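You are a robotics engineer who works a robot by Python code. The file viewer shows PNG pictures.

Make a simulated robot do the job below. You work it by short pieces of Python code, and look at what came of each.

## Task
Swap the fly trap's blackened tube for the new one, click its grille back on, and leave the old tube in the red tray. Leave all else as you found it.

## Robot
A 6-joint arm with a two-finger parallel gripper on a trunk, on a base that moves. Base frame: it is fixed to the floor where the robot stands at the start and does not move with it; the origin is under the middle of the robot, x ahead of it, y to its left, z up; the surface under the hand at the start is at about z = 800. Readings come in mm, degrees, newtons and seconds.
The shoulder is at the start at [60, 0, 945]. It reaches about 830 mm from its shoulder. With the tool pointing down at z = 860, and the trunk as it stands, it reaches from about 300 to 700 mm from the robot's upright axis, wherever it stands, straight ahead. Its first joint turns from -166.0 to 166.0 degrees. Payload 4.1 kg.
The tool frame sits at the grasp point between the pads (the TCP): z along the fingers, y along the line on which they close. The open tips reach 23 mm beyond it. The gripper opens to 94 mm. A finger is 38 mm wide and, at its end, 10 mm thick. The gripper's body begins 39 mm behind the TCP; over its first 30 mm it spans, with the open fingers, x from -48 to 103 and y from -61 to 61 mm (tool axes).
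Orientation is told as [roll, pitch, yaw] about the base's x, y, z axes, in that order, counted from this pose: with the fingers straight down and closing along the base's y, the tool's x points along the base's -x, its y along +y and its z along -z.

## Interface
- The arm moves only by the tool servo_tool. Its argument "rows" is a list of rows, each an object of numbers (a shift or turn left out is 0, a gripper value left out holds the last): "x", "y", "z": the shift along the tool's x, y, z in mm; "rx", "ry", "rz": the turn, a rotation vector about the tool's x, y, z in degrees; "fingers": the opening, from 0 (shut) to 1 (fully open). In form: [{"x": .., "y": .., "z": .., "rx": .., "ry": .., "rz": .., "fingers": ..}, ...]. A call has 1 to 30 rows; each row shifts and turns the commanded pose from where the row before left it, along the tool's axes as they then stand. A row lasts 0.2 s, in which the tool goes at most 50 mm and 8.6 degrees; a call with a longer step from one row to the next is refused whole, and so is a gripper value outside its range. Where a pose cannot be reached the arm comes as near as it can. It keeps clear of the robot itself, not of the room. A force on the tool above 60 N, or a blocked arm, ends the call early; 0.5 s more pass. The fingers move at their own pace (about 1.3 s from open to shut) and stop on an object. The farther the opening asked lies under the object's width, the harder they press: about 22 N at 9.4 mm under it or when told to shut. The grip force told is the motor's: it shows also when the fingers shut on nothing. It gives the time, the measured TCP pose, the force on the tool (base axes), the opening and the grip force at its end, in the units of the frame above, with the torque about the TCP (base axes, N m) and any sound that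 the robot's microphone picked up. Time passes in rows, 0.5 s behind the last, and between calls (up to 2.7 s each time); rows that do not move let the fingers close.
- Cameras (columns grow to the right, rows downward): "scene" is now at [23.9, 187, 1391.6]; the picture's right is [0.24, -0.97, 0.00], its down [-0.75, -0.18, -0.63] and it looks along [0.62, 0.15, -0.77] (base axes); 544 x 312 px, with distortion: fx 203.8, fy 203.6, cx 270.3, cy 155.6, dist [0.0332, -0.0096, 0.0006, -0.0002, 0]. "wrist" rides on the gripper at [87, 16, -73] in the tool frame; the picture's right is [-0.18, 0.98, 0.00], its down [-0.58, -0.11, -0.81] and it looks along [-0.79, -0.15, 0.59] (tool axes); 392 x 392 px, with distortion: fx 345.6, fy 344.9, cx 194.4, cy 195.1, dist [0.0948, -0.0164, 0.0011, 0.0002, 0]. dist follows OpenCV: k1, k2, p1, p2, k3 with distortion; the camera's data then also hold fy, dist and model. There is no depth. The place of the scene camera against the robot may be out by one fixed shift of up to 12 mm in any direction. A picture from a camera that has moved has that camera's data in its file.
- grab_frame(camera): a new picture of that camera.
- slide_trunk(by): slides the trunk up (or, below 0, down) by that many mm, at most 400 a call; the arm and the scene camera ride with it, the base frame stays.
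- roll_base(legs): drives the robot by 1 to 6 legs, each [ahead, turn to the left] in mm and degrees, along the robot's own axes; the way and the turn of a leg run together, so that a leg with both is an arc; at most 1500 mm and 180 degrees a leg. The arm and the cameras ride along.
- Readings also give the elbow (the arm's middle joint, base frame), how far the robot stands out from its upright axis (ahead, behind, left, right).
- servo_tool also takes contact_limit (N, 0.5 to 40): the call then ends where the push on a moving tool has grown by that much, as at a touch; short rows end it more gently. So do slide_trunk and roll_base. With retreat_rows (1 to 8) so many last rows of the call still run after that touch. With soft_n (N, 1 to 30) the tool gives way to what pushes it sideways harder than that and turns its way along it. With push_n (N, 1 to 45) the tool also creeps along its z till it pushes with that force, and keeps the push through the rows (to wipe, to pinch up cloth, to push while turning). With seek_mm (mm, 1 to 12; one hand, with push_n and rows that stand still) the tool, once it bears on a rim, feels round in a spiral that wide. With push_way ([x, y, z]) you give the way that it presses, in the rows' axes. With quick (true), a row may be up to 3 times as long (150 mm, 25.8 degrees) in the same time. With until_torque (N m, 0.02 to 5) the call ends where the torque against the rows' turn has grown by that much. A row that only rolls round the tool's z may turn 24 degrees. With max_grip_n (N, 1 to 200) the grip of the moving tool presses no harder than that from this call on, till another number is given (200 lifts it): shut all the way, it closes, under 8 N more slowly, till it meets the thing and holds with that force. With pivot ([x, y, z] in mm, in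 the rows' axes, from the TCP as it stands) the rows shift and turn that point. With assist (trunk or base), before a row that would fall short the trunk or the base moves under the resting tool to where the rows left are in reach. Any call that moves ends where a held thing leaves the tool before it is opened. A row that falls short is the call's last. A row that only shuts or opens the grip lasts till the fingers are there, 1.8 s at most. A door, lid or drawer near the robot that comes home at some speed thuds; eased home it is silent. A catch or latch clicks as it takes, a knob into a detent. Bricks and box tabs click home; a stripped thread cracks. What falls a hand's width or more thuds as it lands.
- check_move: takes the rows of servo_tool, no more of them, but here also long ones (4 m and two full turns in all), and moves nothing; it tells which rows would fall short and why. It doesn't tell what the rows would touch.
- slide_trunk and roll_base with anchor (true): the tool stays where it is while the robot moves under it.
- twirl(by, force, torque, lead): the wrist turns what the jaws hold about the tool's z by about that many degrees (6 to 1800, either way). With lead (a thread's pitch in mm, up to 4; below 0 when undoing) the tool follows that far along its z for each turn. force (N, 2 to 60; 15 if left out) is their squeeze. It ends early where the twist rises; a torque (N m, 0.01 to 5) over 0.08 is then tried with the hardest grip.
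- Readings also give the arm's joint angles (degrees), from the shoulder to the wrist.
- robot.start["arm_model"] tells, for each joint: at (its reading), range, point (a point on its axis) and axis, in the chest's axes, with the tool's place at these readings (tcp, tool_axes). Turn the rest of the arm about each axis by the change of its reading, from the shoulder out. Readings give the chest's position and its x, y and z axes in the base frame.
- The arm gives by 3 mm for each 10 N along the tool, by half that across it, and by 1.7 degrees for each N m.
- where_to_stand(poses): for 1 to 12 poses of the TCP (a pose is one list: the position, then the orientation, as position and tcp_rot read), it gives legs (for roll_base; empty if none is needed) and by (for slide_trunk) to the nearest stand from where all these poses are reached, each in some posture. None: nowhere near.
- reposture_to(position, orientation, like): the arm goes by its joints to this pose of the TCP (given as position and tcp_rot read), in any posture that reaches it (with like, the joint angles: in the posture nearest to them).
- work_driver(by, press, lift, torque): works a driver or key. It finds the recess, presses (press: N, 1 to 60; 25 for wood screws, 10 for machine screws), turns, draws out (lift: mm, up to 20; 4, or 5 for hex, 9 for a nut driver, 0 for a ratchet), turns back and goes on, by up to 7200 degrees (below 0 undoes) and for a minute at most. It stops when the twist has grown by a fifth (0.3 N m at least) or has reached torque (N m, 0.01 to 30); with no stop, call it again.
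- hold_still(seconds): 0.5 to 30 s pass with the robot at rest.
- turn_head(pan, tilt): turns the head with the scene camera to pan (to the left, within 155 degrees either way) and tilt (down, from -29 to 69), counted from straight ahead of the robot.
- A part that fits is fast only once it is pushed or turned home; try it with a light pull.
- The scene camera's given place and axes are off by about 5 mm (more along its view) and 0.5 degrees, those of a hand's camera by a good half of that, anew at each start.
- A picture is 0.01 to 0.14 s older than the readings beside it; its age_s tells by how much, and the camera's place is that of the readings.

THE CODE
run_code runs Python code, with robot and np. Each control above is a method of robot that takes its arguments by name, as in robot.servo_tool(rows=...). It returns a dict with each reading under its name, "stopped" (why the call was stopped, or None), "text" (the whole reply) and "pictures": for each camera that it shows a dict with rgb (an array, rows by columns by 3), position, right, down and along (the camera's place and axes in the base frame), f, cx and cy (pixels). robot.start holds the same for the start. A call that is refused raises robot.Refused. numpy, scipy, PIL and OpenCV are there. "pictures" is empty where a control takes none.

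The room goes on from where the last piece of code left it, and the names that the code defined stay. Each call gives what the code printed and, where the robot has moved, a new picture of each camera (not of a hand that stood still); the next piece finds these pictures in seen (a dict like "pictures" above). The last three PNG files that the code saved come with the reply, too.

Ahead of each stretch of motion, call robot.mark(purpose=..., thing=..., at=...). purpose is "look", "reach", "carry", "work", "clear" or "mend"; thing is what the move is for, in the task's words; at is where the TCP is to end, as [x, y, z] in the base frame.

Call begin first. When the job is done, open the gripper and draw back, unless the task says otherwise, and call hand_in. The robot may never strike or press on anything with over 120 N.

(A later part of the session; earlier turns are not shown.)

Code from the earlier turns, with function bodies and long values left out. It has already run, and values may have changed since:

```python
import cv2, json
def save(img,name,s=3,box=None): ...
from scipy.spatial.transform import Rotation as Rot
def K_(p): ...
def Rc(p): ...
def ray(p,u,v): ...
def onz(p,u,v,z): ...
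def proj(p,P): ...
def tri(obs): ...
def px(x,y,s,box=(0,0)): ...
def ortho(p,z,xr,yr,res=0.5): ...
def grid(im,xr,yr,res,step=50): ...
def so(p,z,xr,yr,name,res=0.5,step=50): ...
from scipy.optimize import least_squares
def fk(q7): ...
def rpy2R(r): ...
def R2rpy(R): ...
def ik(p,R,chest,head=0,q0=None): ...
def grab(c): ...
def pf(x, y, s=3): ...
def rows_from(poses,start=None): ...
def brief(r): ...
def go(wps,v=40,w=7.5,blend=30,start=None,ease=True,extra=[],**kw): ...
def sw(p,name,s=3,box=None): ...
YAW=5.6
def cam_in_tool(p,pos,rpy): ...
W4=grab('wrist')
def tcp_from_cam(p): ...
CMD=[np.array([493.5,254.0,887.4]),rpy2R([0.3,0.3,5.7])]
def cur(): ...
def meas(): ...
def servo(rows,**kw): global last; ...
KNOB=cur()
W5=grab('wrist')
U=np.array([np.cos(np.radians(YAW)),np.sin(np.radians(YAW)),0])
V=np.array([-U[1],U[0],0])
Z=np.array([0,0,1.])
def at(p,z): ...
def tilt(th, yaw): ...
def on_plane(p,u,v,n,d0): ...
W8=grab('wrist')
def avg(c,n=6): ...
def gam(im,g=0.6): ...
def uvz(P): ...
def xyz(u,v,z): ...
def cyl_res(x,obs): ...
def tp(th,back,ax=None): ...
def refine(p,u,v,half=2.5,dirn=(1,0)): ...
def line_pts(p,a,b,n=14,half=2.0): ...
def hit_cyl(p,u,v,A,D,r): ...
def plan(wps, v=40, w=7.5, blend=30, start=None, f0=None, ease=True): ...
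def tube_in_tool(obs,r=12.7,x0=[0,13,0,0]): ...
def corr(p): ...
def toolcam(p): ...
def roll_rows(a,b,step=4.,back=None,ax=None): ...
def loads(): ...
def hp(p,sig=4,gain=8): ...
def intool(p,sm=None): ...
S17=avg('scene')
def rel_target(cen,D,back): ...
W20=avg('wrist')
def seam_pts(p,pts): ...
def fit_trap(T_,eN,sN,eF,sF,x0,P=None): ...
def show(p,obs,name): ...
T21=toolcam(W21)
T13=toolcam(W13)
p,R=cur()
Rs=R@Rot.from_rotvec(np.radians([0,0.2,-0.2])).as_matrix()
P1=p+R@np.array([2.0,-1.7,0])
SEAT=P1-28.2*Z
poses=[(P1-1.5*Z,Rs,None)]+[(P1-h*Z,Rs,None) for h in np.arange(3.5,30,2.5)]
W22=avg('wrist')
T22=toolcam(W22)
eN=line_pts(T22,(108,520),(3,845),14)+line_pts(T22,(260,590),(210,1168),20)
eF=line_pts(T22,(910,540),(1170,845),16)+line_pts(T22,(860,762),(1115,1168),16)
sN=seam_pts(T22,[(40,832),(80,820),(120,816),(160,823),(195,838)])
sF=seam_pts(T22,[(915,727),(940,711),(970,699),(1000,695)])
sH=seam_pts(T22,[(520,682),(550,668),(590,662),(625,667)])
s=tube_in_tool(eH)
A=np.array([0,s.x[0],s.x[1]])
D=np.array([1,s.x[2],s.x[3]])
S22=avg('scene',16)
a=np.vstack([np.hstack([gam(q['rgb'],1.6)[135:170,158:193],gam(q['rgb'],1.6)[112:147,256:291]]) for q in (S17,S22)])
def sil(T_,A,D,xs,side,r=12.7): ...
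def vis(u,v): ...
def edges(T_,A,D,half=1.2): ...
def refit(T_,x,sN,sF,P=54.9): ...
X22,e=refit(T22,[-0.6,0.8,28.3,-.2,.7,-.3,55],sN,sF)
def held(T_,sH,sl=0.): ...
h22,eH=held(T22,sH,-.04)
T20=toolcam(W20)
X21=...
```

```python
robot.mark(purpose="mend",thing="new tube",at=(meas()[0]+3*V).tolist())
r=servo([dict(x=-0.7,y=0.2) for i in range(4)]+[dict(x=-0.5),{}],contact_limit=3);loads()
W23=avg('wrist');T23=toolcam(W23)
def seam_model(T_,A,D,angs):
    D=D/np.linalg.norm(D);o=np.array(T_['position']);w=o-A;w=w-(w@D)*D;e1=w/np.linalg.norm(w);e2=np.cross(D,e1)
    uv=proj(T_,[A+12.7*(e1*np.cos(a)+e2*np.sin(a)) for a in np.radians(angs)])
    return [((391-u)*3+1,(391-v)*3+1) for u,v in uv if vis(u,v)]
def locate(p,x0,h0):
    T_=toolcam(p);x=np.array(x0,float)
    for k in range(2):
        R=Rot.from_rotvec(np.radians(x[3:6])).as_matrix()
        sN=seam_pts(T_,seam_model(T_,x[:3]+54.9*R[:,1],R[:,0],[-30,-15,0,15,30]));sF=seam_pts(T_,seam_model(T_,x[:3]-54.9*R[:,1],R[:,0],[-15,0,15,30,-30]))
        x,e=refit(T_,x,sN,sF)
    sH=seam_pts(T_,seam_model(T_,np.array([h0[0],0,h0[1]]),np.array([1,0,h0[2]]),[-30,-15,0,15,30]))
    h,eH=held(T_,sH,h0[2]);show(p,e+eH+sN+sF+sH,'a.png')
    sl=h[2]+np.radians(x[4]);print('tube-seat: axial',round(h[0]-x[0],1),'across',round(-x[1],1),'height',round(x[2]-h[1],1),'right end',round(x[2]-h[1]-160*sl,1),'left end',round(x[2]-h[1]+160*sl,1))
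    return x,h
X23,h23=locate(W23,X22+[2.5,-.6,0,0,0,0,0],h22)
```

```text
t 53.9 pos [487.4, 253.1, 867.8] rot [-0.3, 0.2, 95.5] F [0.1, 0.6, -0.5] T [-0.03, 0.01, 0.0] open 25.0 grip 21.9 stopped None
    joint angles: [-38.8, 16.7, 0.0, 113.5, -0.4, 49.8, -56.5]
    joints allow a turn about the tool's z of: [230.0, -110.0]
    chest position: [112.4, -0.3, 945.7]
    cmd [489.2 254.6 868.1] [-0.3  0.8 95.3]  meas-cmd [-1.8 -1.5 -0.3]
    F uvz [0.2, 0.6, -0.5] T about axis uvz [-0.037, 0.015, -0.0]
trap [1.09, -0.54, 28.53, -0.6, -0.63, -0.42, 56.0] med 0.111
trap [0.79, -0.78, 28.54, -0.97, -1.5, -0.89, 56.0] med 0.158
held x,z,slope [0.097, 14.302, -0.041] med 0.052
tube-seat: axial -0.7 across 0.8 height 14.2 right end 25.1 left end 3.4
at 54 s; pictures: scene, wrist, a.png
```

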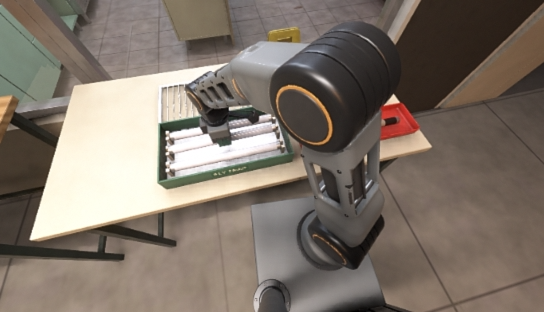

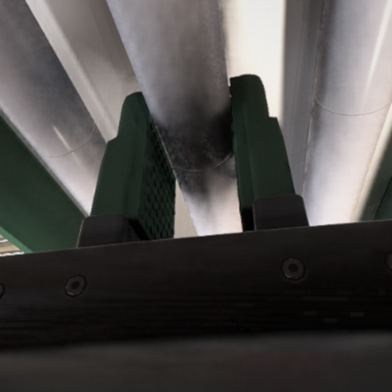

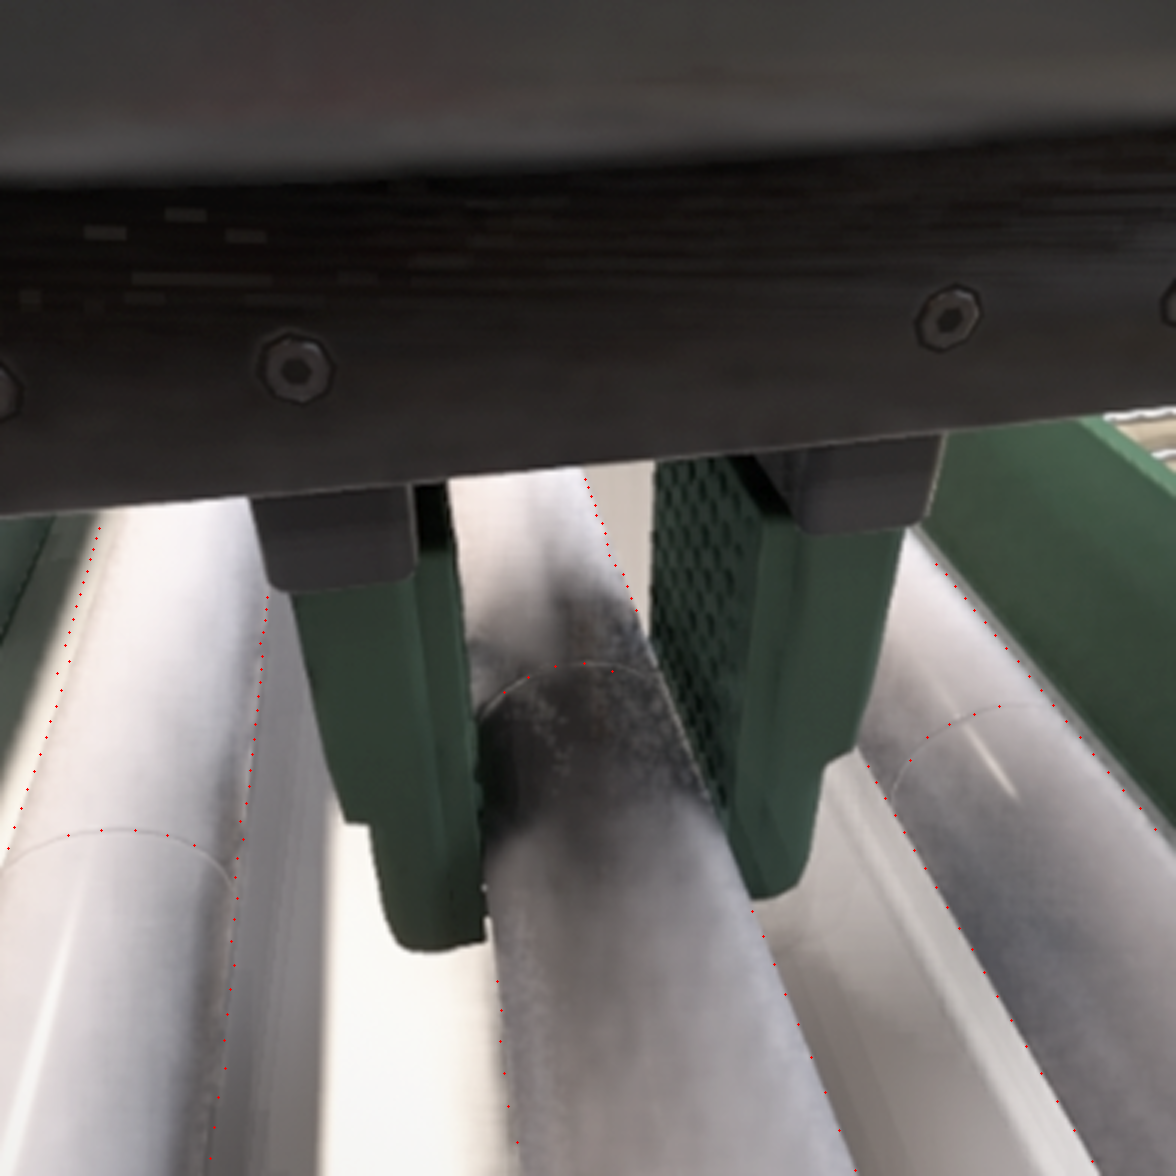

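```python
CMD[0],CMD[1]=meas()
p,R=cur();cT=p+R@np.array([0.1,0,14.3])
poses=[]
for k in range(1,5):
    Rk=R@Rot.from_rotvec(np.radians([0,-2.0*k/4,0])).as_matrix();ck=cT-Z*6.4*k/4+0.4*U*k/4
    poses.append((ck-Rk@np.array([0.1,0,14.3]),Rk,None))
Pk=poses[-1][0]
poses+=[(Pk-Z*h,Rk,None) for h in np.arange(1.5,9.1,1.5)]
robot.mark(purpose="carry",thing="new tube",at=poses[-1][0].tolist())
r=servo(rows_from(poses)+[{},{}],contact_limit=7);loads()
W24=avg('wrist');sw(W24,'b.png');S24=avg('scene');save(S24['rgb'],'c.png',7,(130,70,330,220))
```

```text
t 56.5 pos [489.1, 251.6, 853.4] rot [-0.2, -1.6, 95.6] F [-0.3, -3.3, -0.6] T [0.11, -0.03, 0.01] open 25.0 grip 21.8 stopped None
    mean force: [-0.22, -1.55, -0.51]
    joint angles: [-38.0, 17.9, 0.0, 115.0, 1.7, 46.2, -58.8]
    joints allow a turn about the tool's z of: [230.0, -110.0]
    chest position: [112.4, -0.5, 945.7]
    heard: snap
    cmd [487.8 252.6 852.4] [-0.3 -1.8 95.5]  meas-cmd [ 1.3 -1.   1. ]
    F uvz [-0.4, -1.5, -0.5] T about axis uvz [0.127, -0.046, 0.01]
at 56 s; pictures: scene, wrist, b.png, c.png
```

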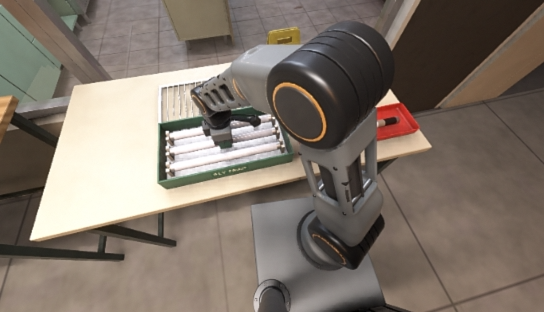

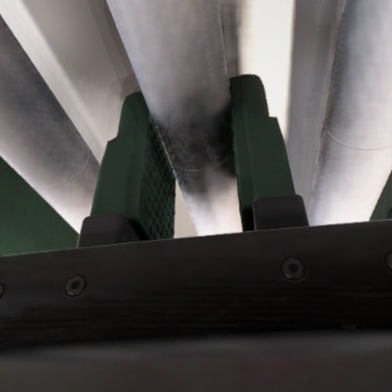

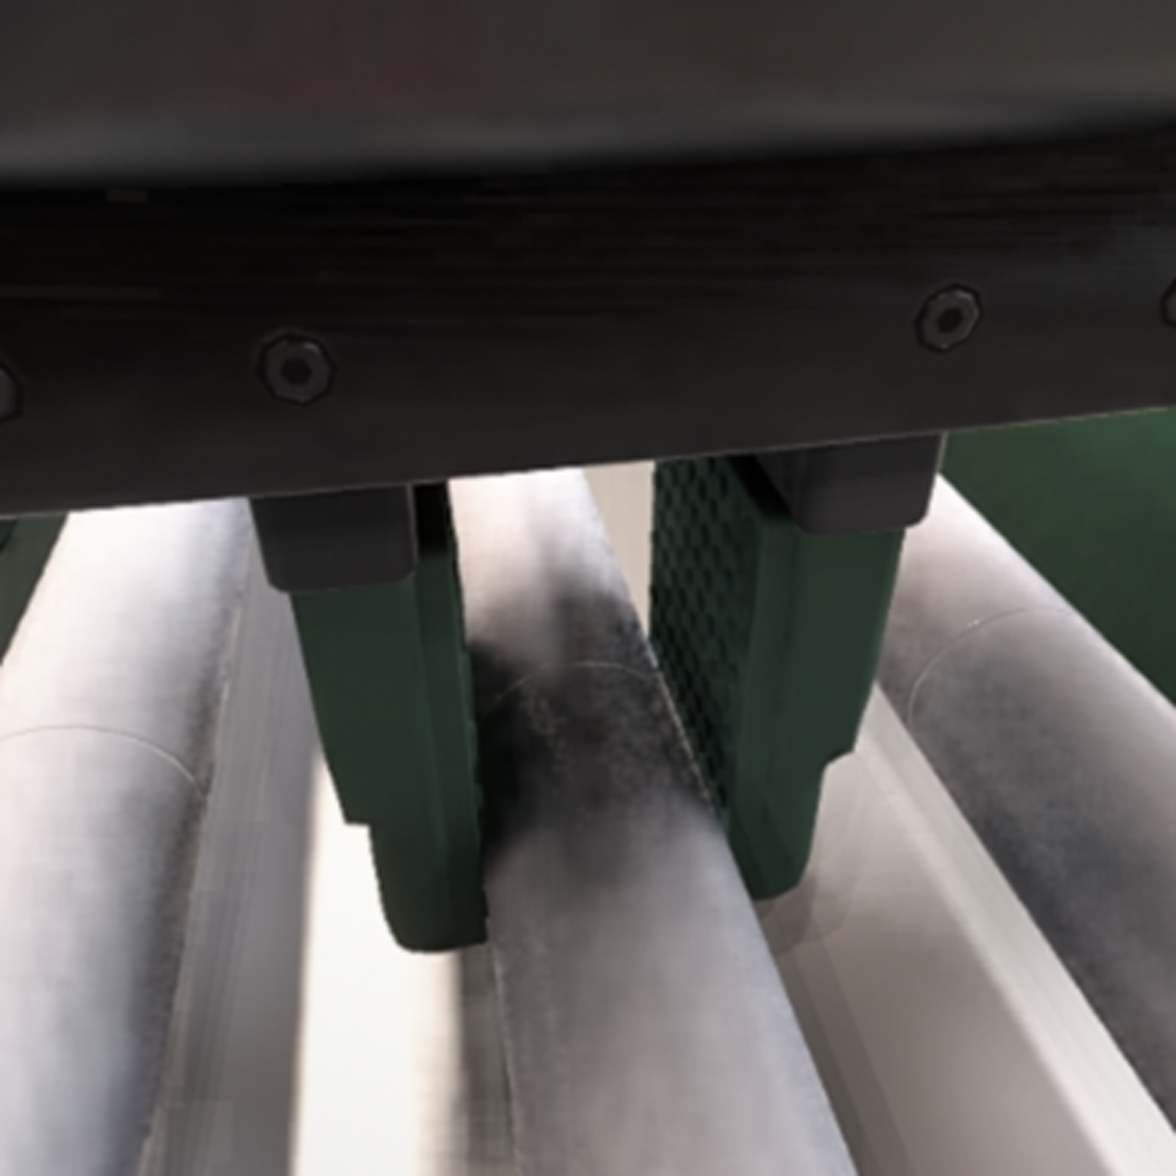

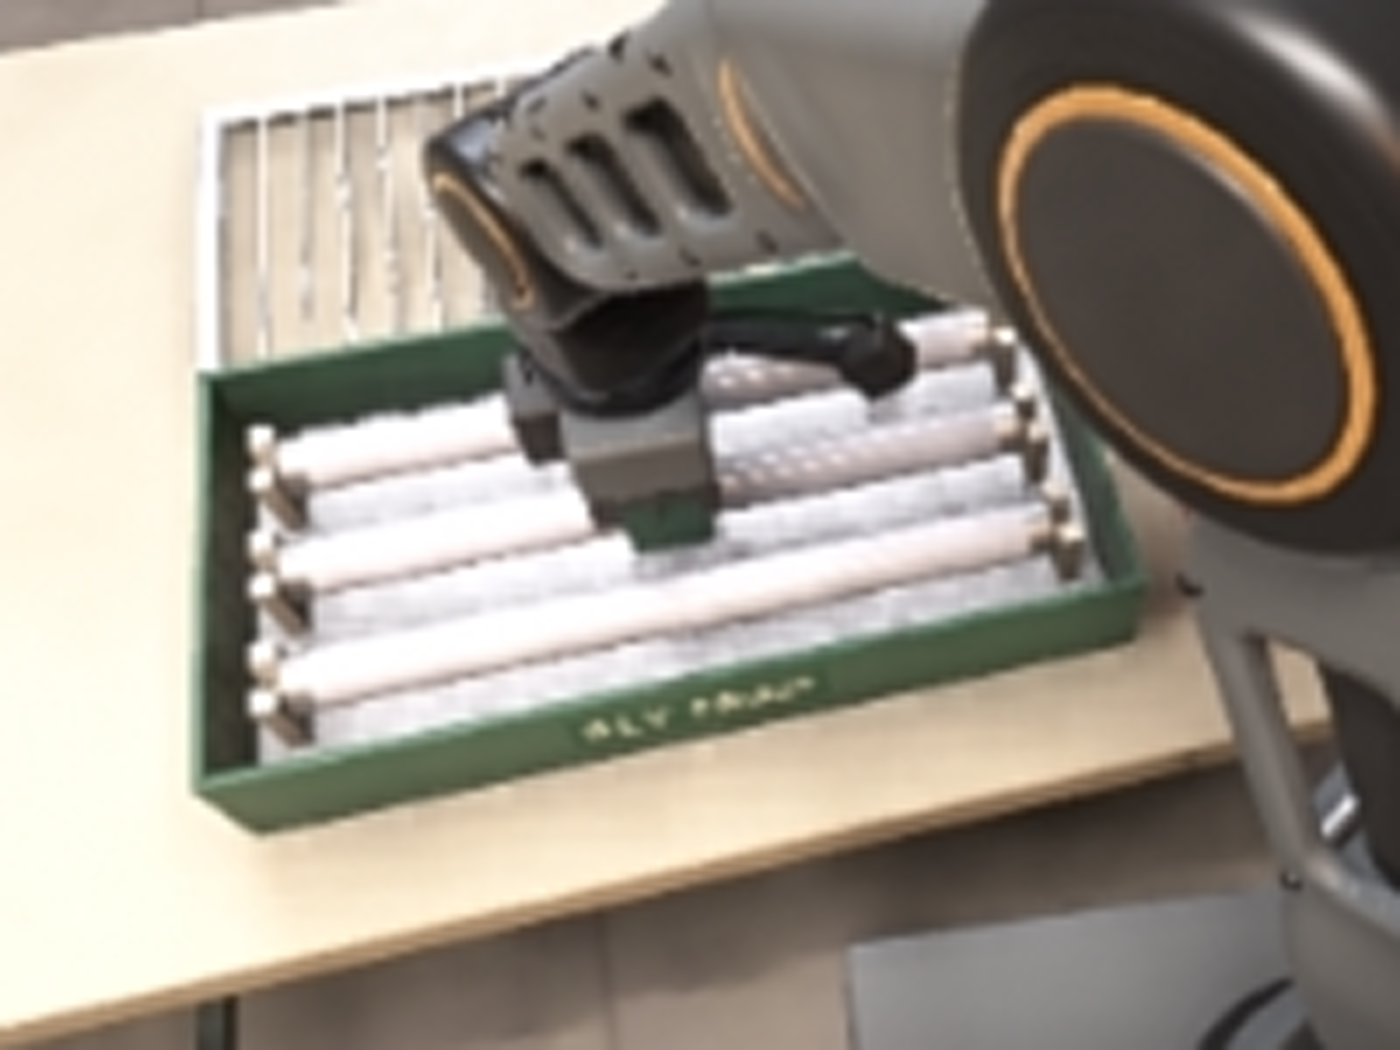

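```python
X24,h24=locate(W24,[0.2,0,14.3,-.2,2.1,0,55],h23)
p,R=cur()
robot.mark(purpose="work",thing="new tube",at=(p+2*Z).tolist())
r=servo(rows_from([(p+Z*h,R,None) for h in (0.7,1.4,2.0)])+[{},{},{}],contact_limit=4);loads()
```

```text
trap [0.85, 0.19, 13.48, -0.16, 1.91, 0.08, 56.0] med 0.065
trap [0.9, 0.2, 13.47, -0.15, 1.93, 0.08, 56.0] med 0.055
held x,z,slope [0.164, 14.239, -0.042] med 0.08
tube-seat: axial -0.7 across -0.2 height -0.8 right end 0.6 left end -2.1
t 57.6 pos [489.1, 251.5, 853.4] rot [-0.2, -1.6, 95.6] F [-0.4, -3.5, 0.2] T [0.2, 0.07, 0.12] open 25.0 grip 22.3 stopped stopped in row 3: the force on the tool changed by as much as was asked; the commanded pose now lies on the row's line, as far along as the tool got
    joint angles: [-38.0, 17.9, 0.0, 115.0, 1.6, 46.2, -58.7]
    joints allow a turn about the tool's z of: [230.0, -110.0]
    chest position: [112.3, -0.6, 945.8]
    stopped in row 3: the force on the tool changed by as much as was asked; the commanded pose now lies on the row's line, as far along as the tool got
    cmd [489.1 251.5 853.4] [-0.2 -1.6 95.6]  meas-cmd [0. 0. 0.]
    F uvz [-0.7, -3.4, 0.2] T about axis uvz [0.252, 0.04, 0.12]
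at 58 s; pictures: scene, wrist, a.png
```

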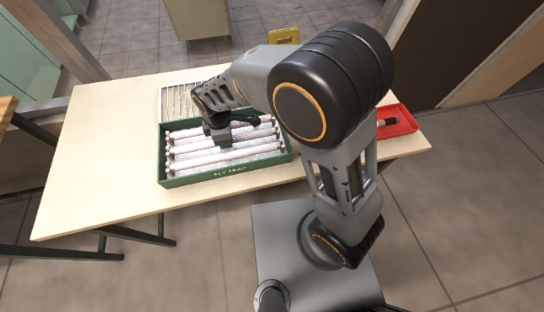

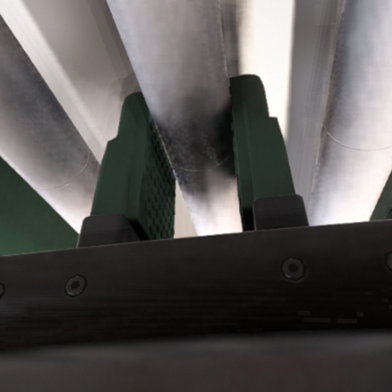

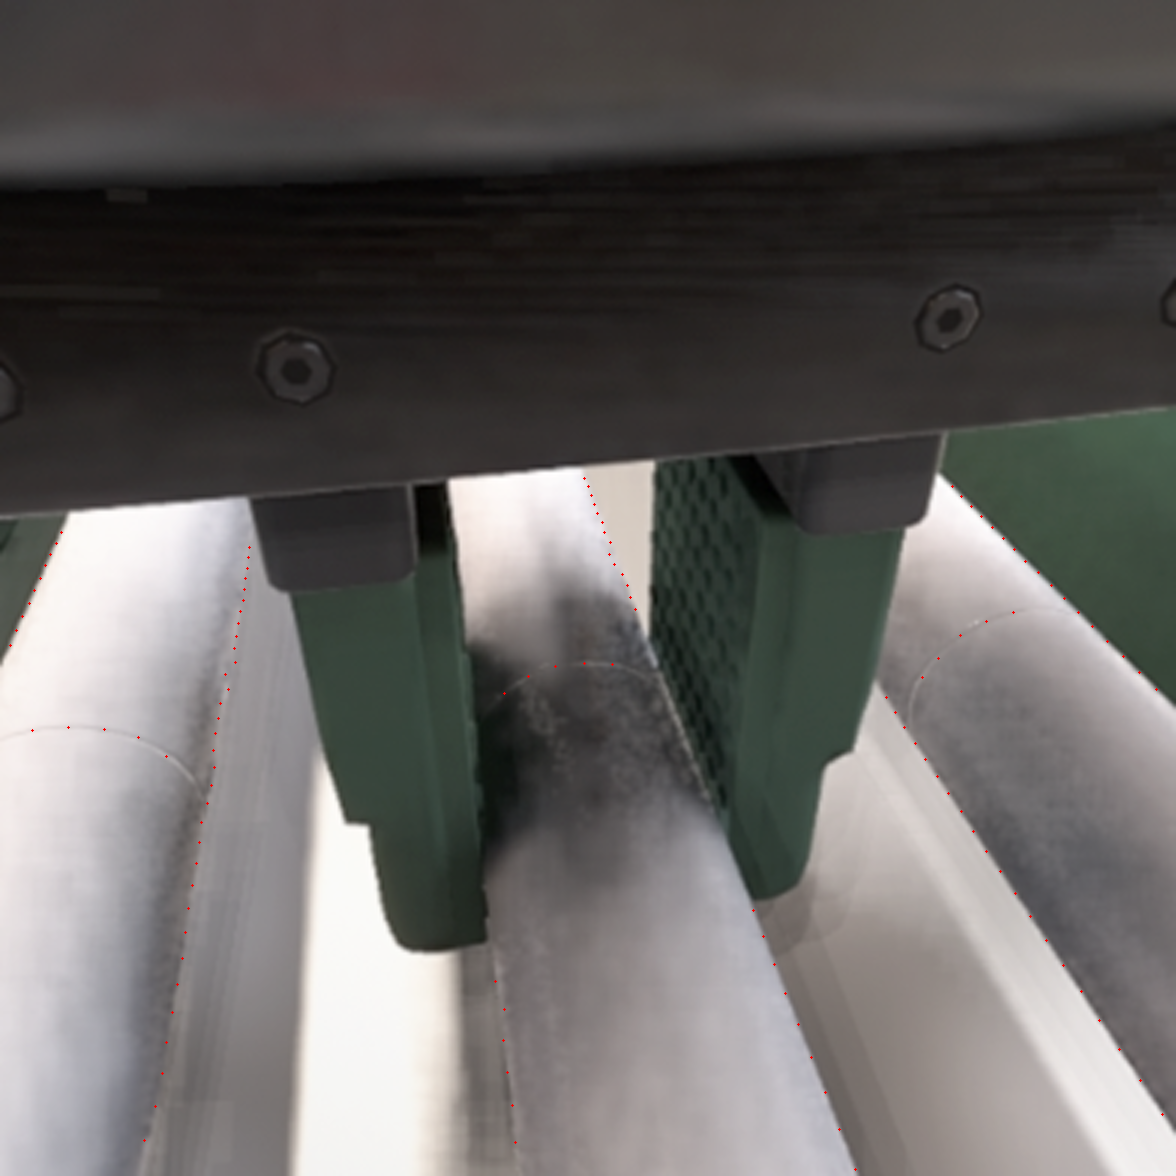

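```python
p,R=cur()
robot.mark(purpose="clear",thing="new tube",at=at(p,900).tolist())
servo([dict(fingers=39/94)])
CMD[0],CMD[1]=meas();p,R=cur()
Gm=np.array([717.6,300.2,0])
robot.mark(purpose="reach",thing="grille's knob",at=at(Gm,834).tolist())
rows=rows_from(plan([(at(p,896),R,None),(at(p+25*U,908),[0,0,YAW+82],None),(at(Gm,900),KNOB[1],None),(at(Gm,866),KNOB[1],None)],v=36,w=8,blend=22))
rows[3]['fingers']=52/94
servo(rows)
W25=avg('wrist');sw(W25,'a.png');S25=avg('scene');save(S25['rgb'],'b.png',7,(130,70,330,220))
so(corr(W25),835,(670,770),(250,350),'c.png',0.12,step=10)
```

```text
t 58.3 pos [489.0, 253.5, 852.4] rot [-0.2, -1.6, 95.6] F [0.3, 0.8, -0.2] T [-0.01, -0.01, -0.03] open 38.6 grip 0.0 stopped None
    mean force: [0.06, -1.66, 0.42]
    joint angles: [-38.1, 18.0, 0.0, 114.8, 1.6, 46.2, -58.6]
    joints allow a turn about the tool's z of: [230.0, -110.0]
    chest position: [112.4, -0.2, 945.7]
    cmd [489.1 251.5 853.4] [-0.2 -1.6 95.6]  meas-cmd [-0.1  2.  -1. ]
t 61.8 pos [717.4, 299.0, 863.4] rot [0.3, 0.3, 5.8] F [-0.5, -0.1, 0.0] T [-0.01, 0.0, -0.01] open 51.9 grip 0.1 stopped None
    joint angles: [-28.6, 58.4, 0.0, 44.1, 0.5, 77.6, 22.8]
    joints allow a turn about the tool's z of: [150.0, -190.0]
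    chest position: [112.4, -0.3, 945.7]
    cmd [717.6 300.2 866. ] [0.3 0.3 5.7]  meas-cmd [-0.2 -1.2 -2.6]
at 62 s; pictures: scene, wrist, a.png, b.png, c.png
```

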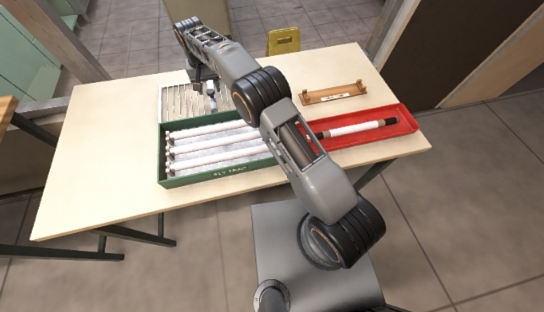

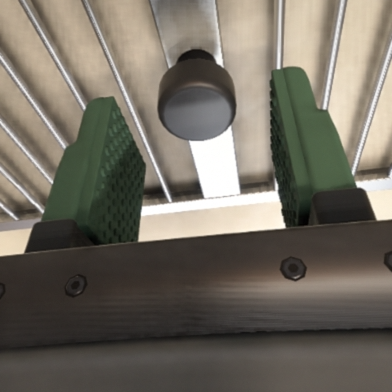

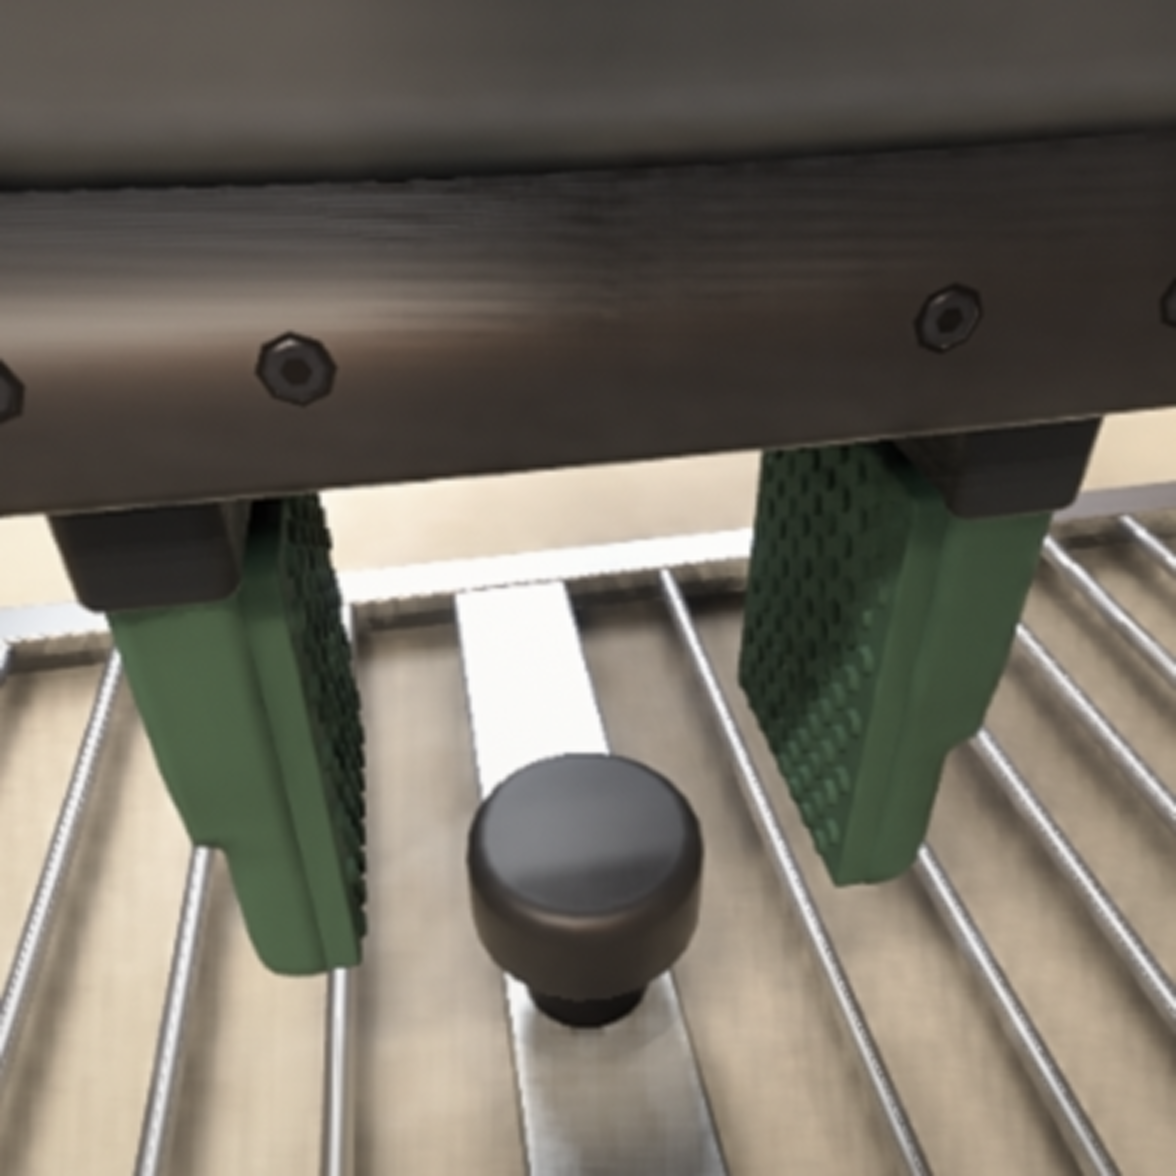

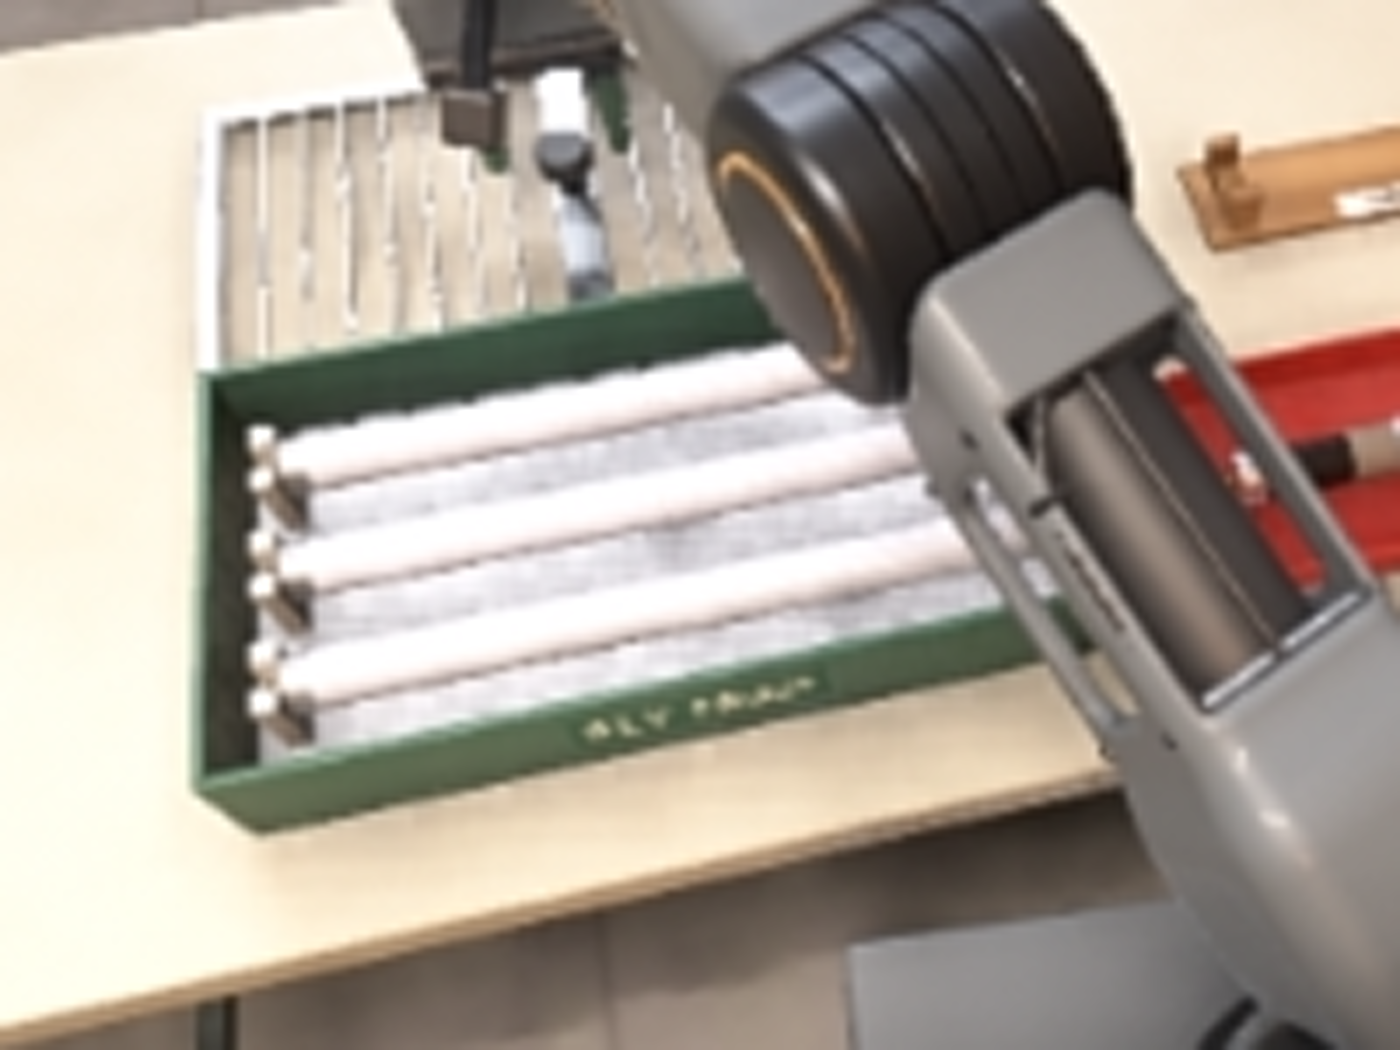

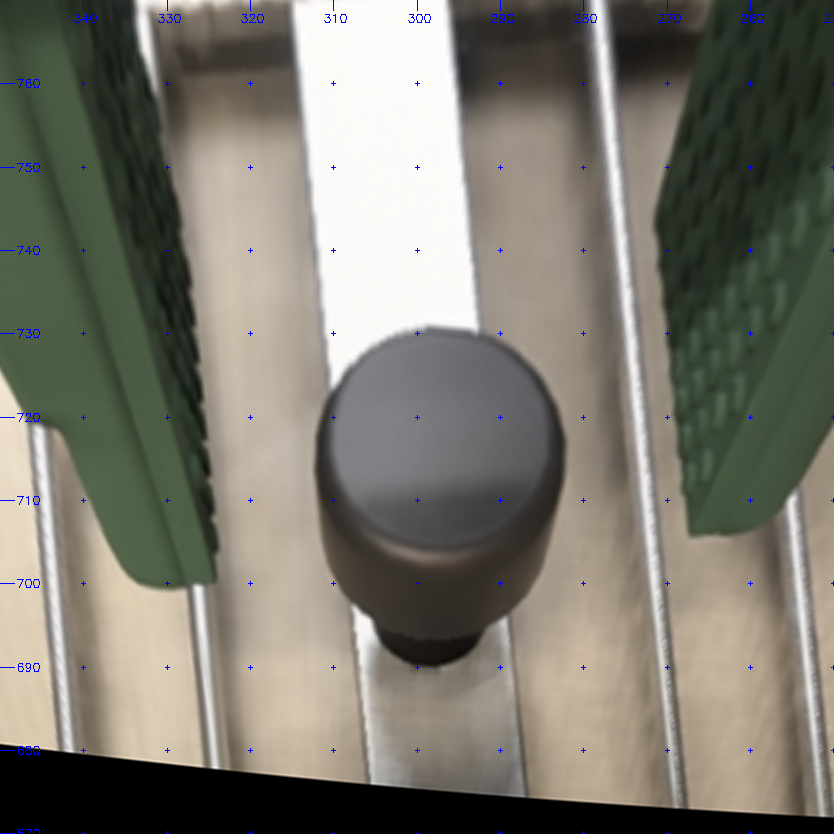

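```python
def bars_fit(p,x0):
    # grille pose in the tool frame from the knob's outline
    T_=toolcam(p);g=p['rgb'].astype('f4').mean(2)
    def outline(c):
        th=np.linspace(0,2*np.pi,90);pts=[]
        for dz,r in ((0,13),(0.6,14.4),(2,15),(10,15),(11.4,14.4),(12,13)):
            pts+=[c+[r*np.cos(t),r*np.sin(t),dz] for t in th]
        return cv2.convexHull(proj(T_,pts).astype('f4'))
    c=np.array(x0,float)
    for half in (5,3,2):
        hl=outline(c)[:,0];m=hl.mean(0);obs=[]
        for q in hl[::2]:
            d=q-m
            if d[1]<0 and abs(d[0])<0.55*np.ptp(hl[:,0])/2+5: continue   # stem side
            obs.append(refine(T_,q[0],q[1],half,d))
        f=lambda c:[cv2.pointPolygonTest(outline(c),(float(u),float(v)),True) for u,v in obs]
        s=least_squares(f,c,loss='soft_l1',f_scale=.3,diff_step=None,jac=lambda c:np.array([(np.array(f(c+e))-np.array(f(c-e)))/.2 for e in np.eye(3)*.1]).T);c=s.x
    return c,np.median(np.abs(s.fun))
k8=bars_fit(W8,[1,0,-1]);k25=bars_fit(W25,[1,0,28]);k4=bars_fit(W4,[1,0,-1]);print(k8,k25,k4)
print(tcp_from_cam(W8),tcp_from_cam(W25))
```

```text
(array([ 4.9, -0.2, -4.1]), np.float64(0.5526919126370955)) (array([ 3.7, -0.4, 25.8]), np.float64(0.277269333084876)) (array([ 8.4,  0.1, -6.8]), np.float64(0.6897414585435244))
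(array([718.5, 299.2, 835.5]), array([0.2, 0.4, 5.6])) (array([716.5, 298. , 865.1]), array([0.4, 0.3, 5.8]))
at 62 s; pictures: none, as the robot has not moved
```

```python
p,R=cur()
Pk=p+R@np.array([-1.0,-0.2,29.9])
robot.mark(purpose="reach",thing="grille's knob",at=Pk.tolist())
go([(Pk,R,None)],v=13)
servo([dict(fingers=0),{},{}])
W26=avg('wrist');sw(W26,'a.png')
a=np.stack([W4['rgb'].mean(2),W26['rgb'].mean(2),W26['rgb'].mean(2)],-1).astype('u1')[::-1,::-1]
save(gam(np.ascontiguousarray(a),.7),'b.png',3)
print(tcp_from_cam(W26))
```

```text
t 63.0 pos [718.5, 300.2, 835.4] rot [0.3, 0.2, 5.8] F [-0.8, 0.1, -0.8] T [-0.02, -0.02, 0.01] open 51.9 grip 0.0 stopped None
    joint angles: [-28.7, 60.2, 0.0, 45.6, 0.5, 74.2, 22.7]
    joints allow a turn about the tool's z of: [150.0, -190.0]
    chest position: [112.4, -0.3, 945.7]
    cmd [718.4 300.2 836.1] [0.3 0.3 5.7]  meas-cmd [ 0.1 -0.  -0.7]
t 64.3 pos [718.0, 300.0, 835.2] rot [0.3, 0.2, 5.8] F [-0.1, 0.1, 0.9] T [0.04, 0.04, 0.04] open 29.2 grip 21.8 stopped None
    mean force: [-0.16, -0.27, 0.22]
    joint angles: [-28.6, 60.2, 0.0, 45.7, 0.5, 74.1, 22.7]
    joints allow a turn about the tool's z of: [150.0, -190.0]
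    chest position: [112.4, -0.3, 945.7]
    cmd [718.4 300.2 836.1] [0.3 0.3 5.7]  meas-cmd [-0.4 -0.2 -0.9]
(array([717.8, 298.6, 836.4]), array([0.3, 0.1, 5.9]))
at 64 s; pictures: scene, wrist, a.png, b.png
```

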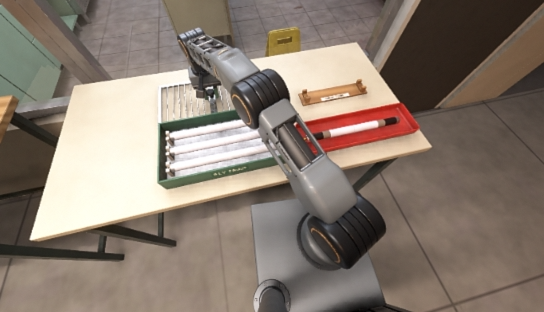

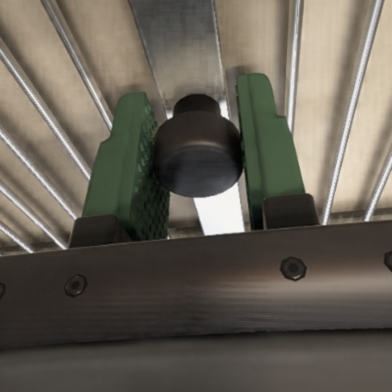

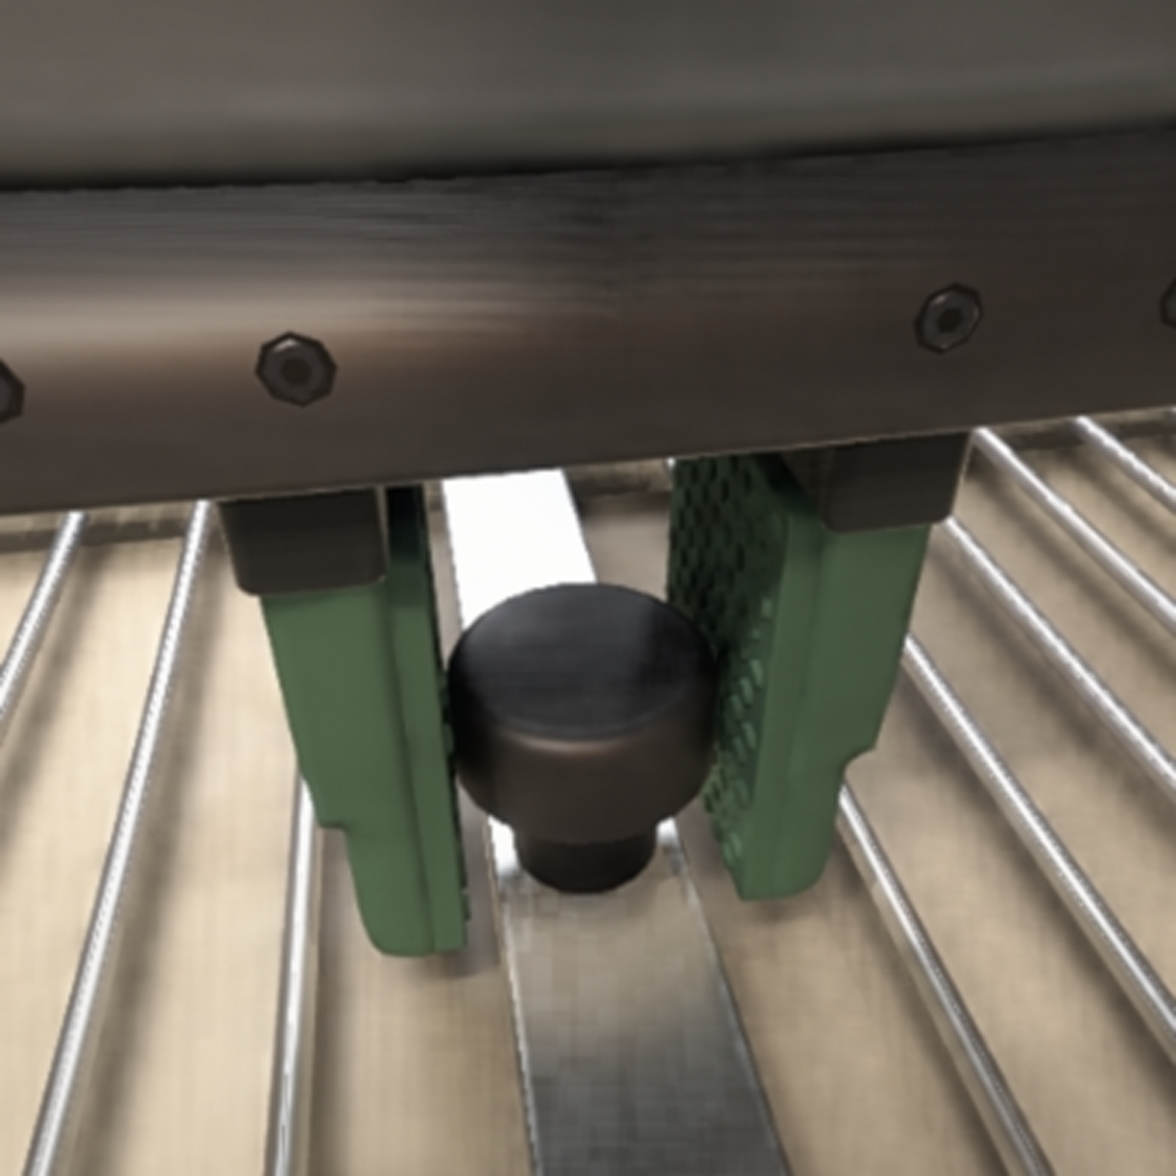

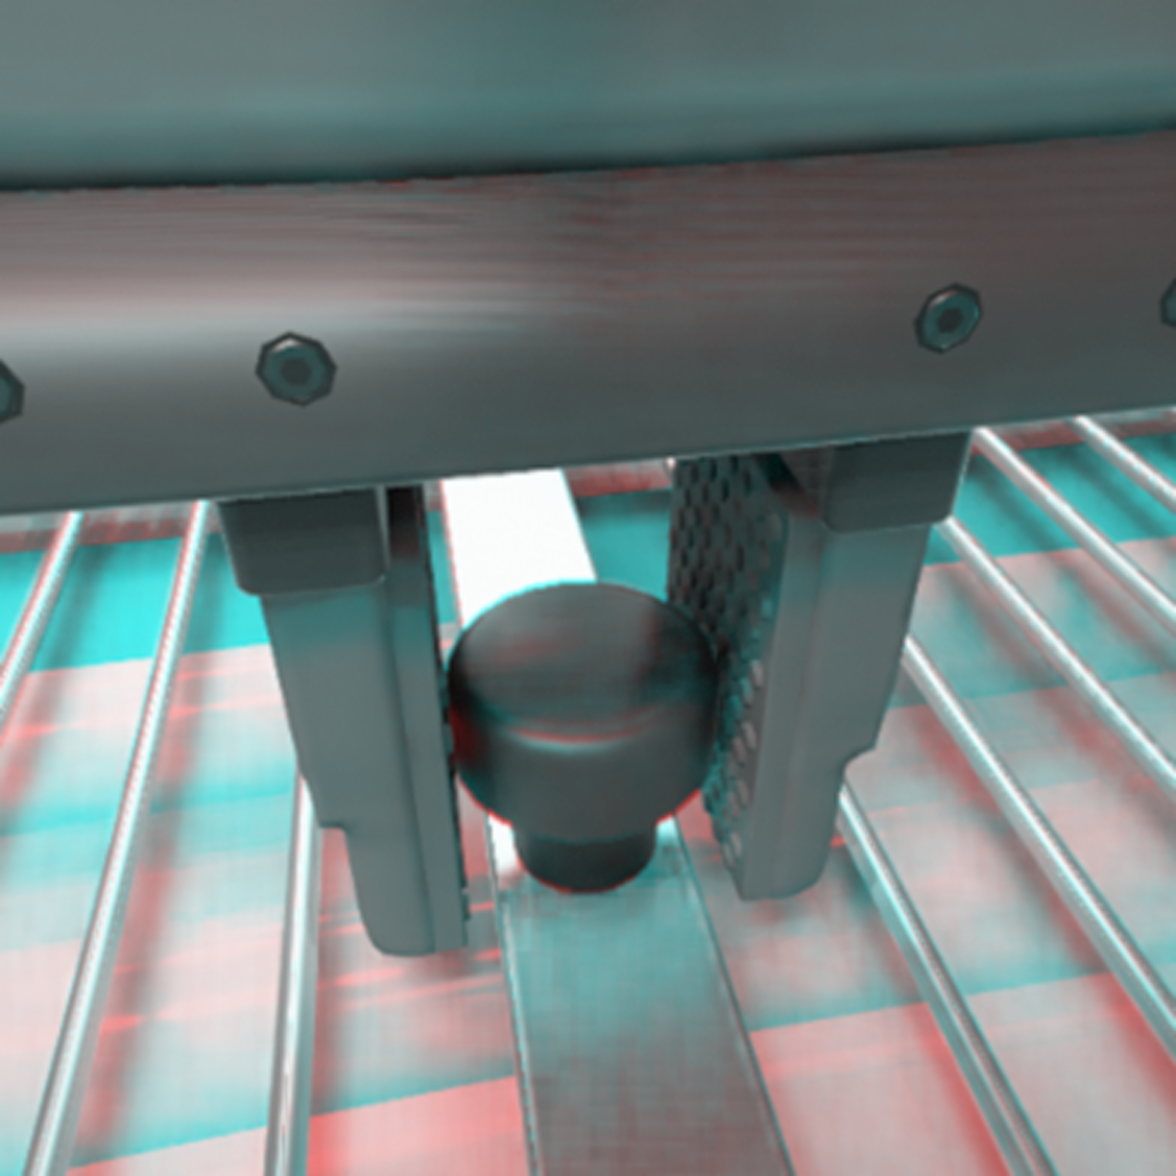

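```python
p,R=cur()
K0=np.array([493.6,254.1,888.0])
wps=[(at(p,924),R,None),(at(K0,926),R,None),(at(K0,899),R,None)]
robot.mark(purpose="carry",thing="grille",at=K0.tolist())
go(wps,v=32,blend=20,extra=[{}])
W27=avg('wrist');sw(W27,'a.png');S27=avg('scene');save(S27['rgb'],'b.png',7,(140,80,320,200))
print(tcp_from_cam(W27),tcp_from_cam(W4),tcp_from_cam(W5))
```

```text
t 67.3 pos [492.7, 253.4, 898.2] rot [0.3, 0.2, 5.8] F [0.0, 0.8, -3.8] T [-0.03, -0.03, -0.01] open 29.2 grip 22.0 stopped None
    joint angles: [-38.0, 14.3, 0.0, 110.8, 0.5, 54.8, 31.9]
    joints allow a turn about the tool's z of: [140.0, -200.0]
    chest position: [112.6, -0.1, 945.7]
    cmd [493.6 254.1 899. ] [0.3 0.3 5.7]  meas-cmd [-0.9 -0.7 -0.8]
(array([493.3, 252.8, 899. ]), array([0.4, 0.2, 5.9])) (array([493.5, 254.2, 888. ]), array([0.3, 0.4, 5.7])) (array([493.9, 251. , 911.5]), array([0.2, 0.2, 5.6]))
at 67 s; pictures: scene, wrist, a.png, b.png
```

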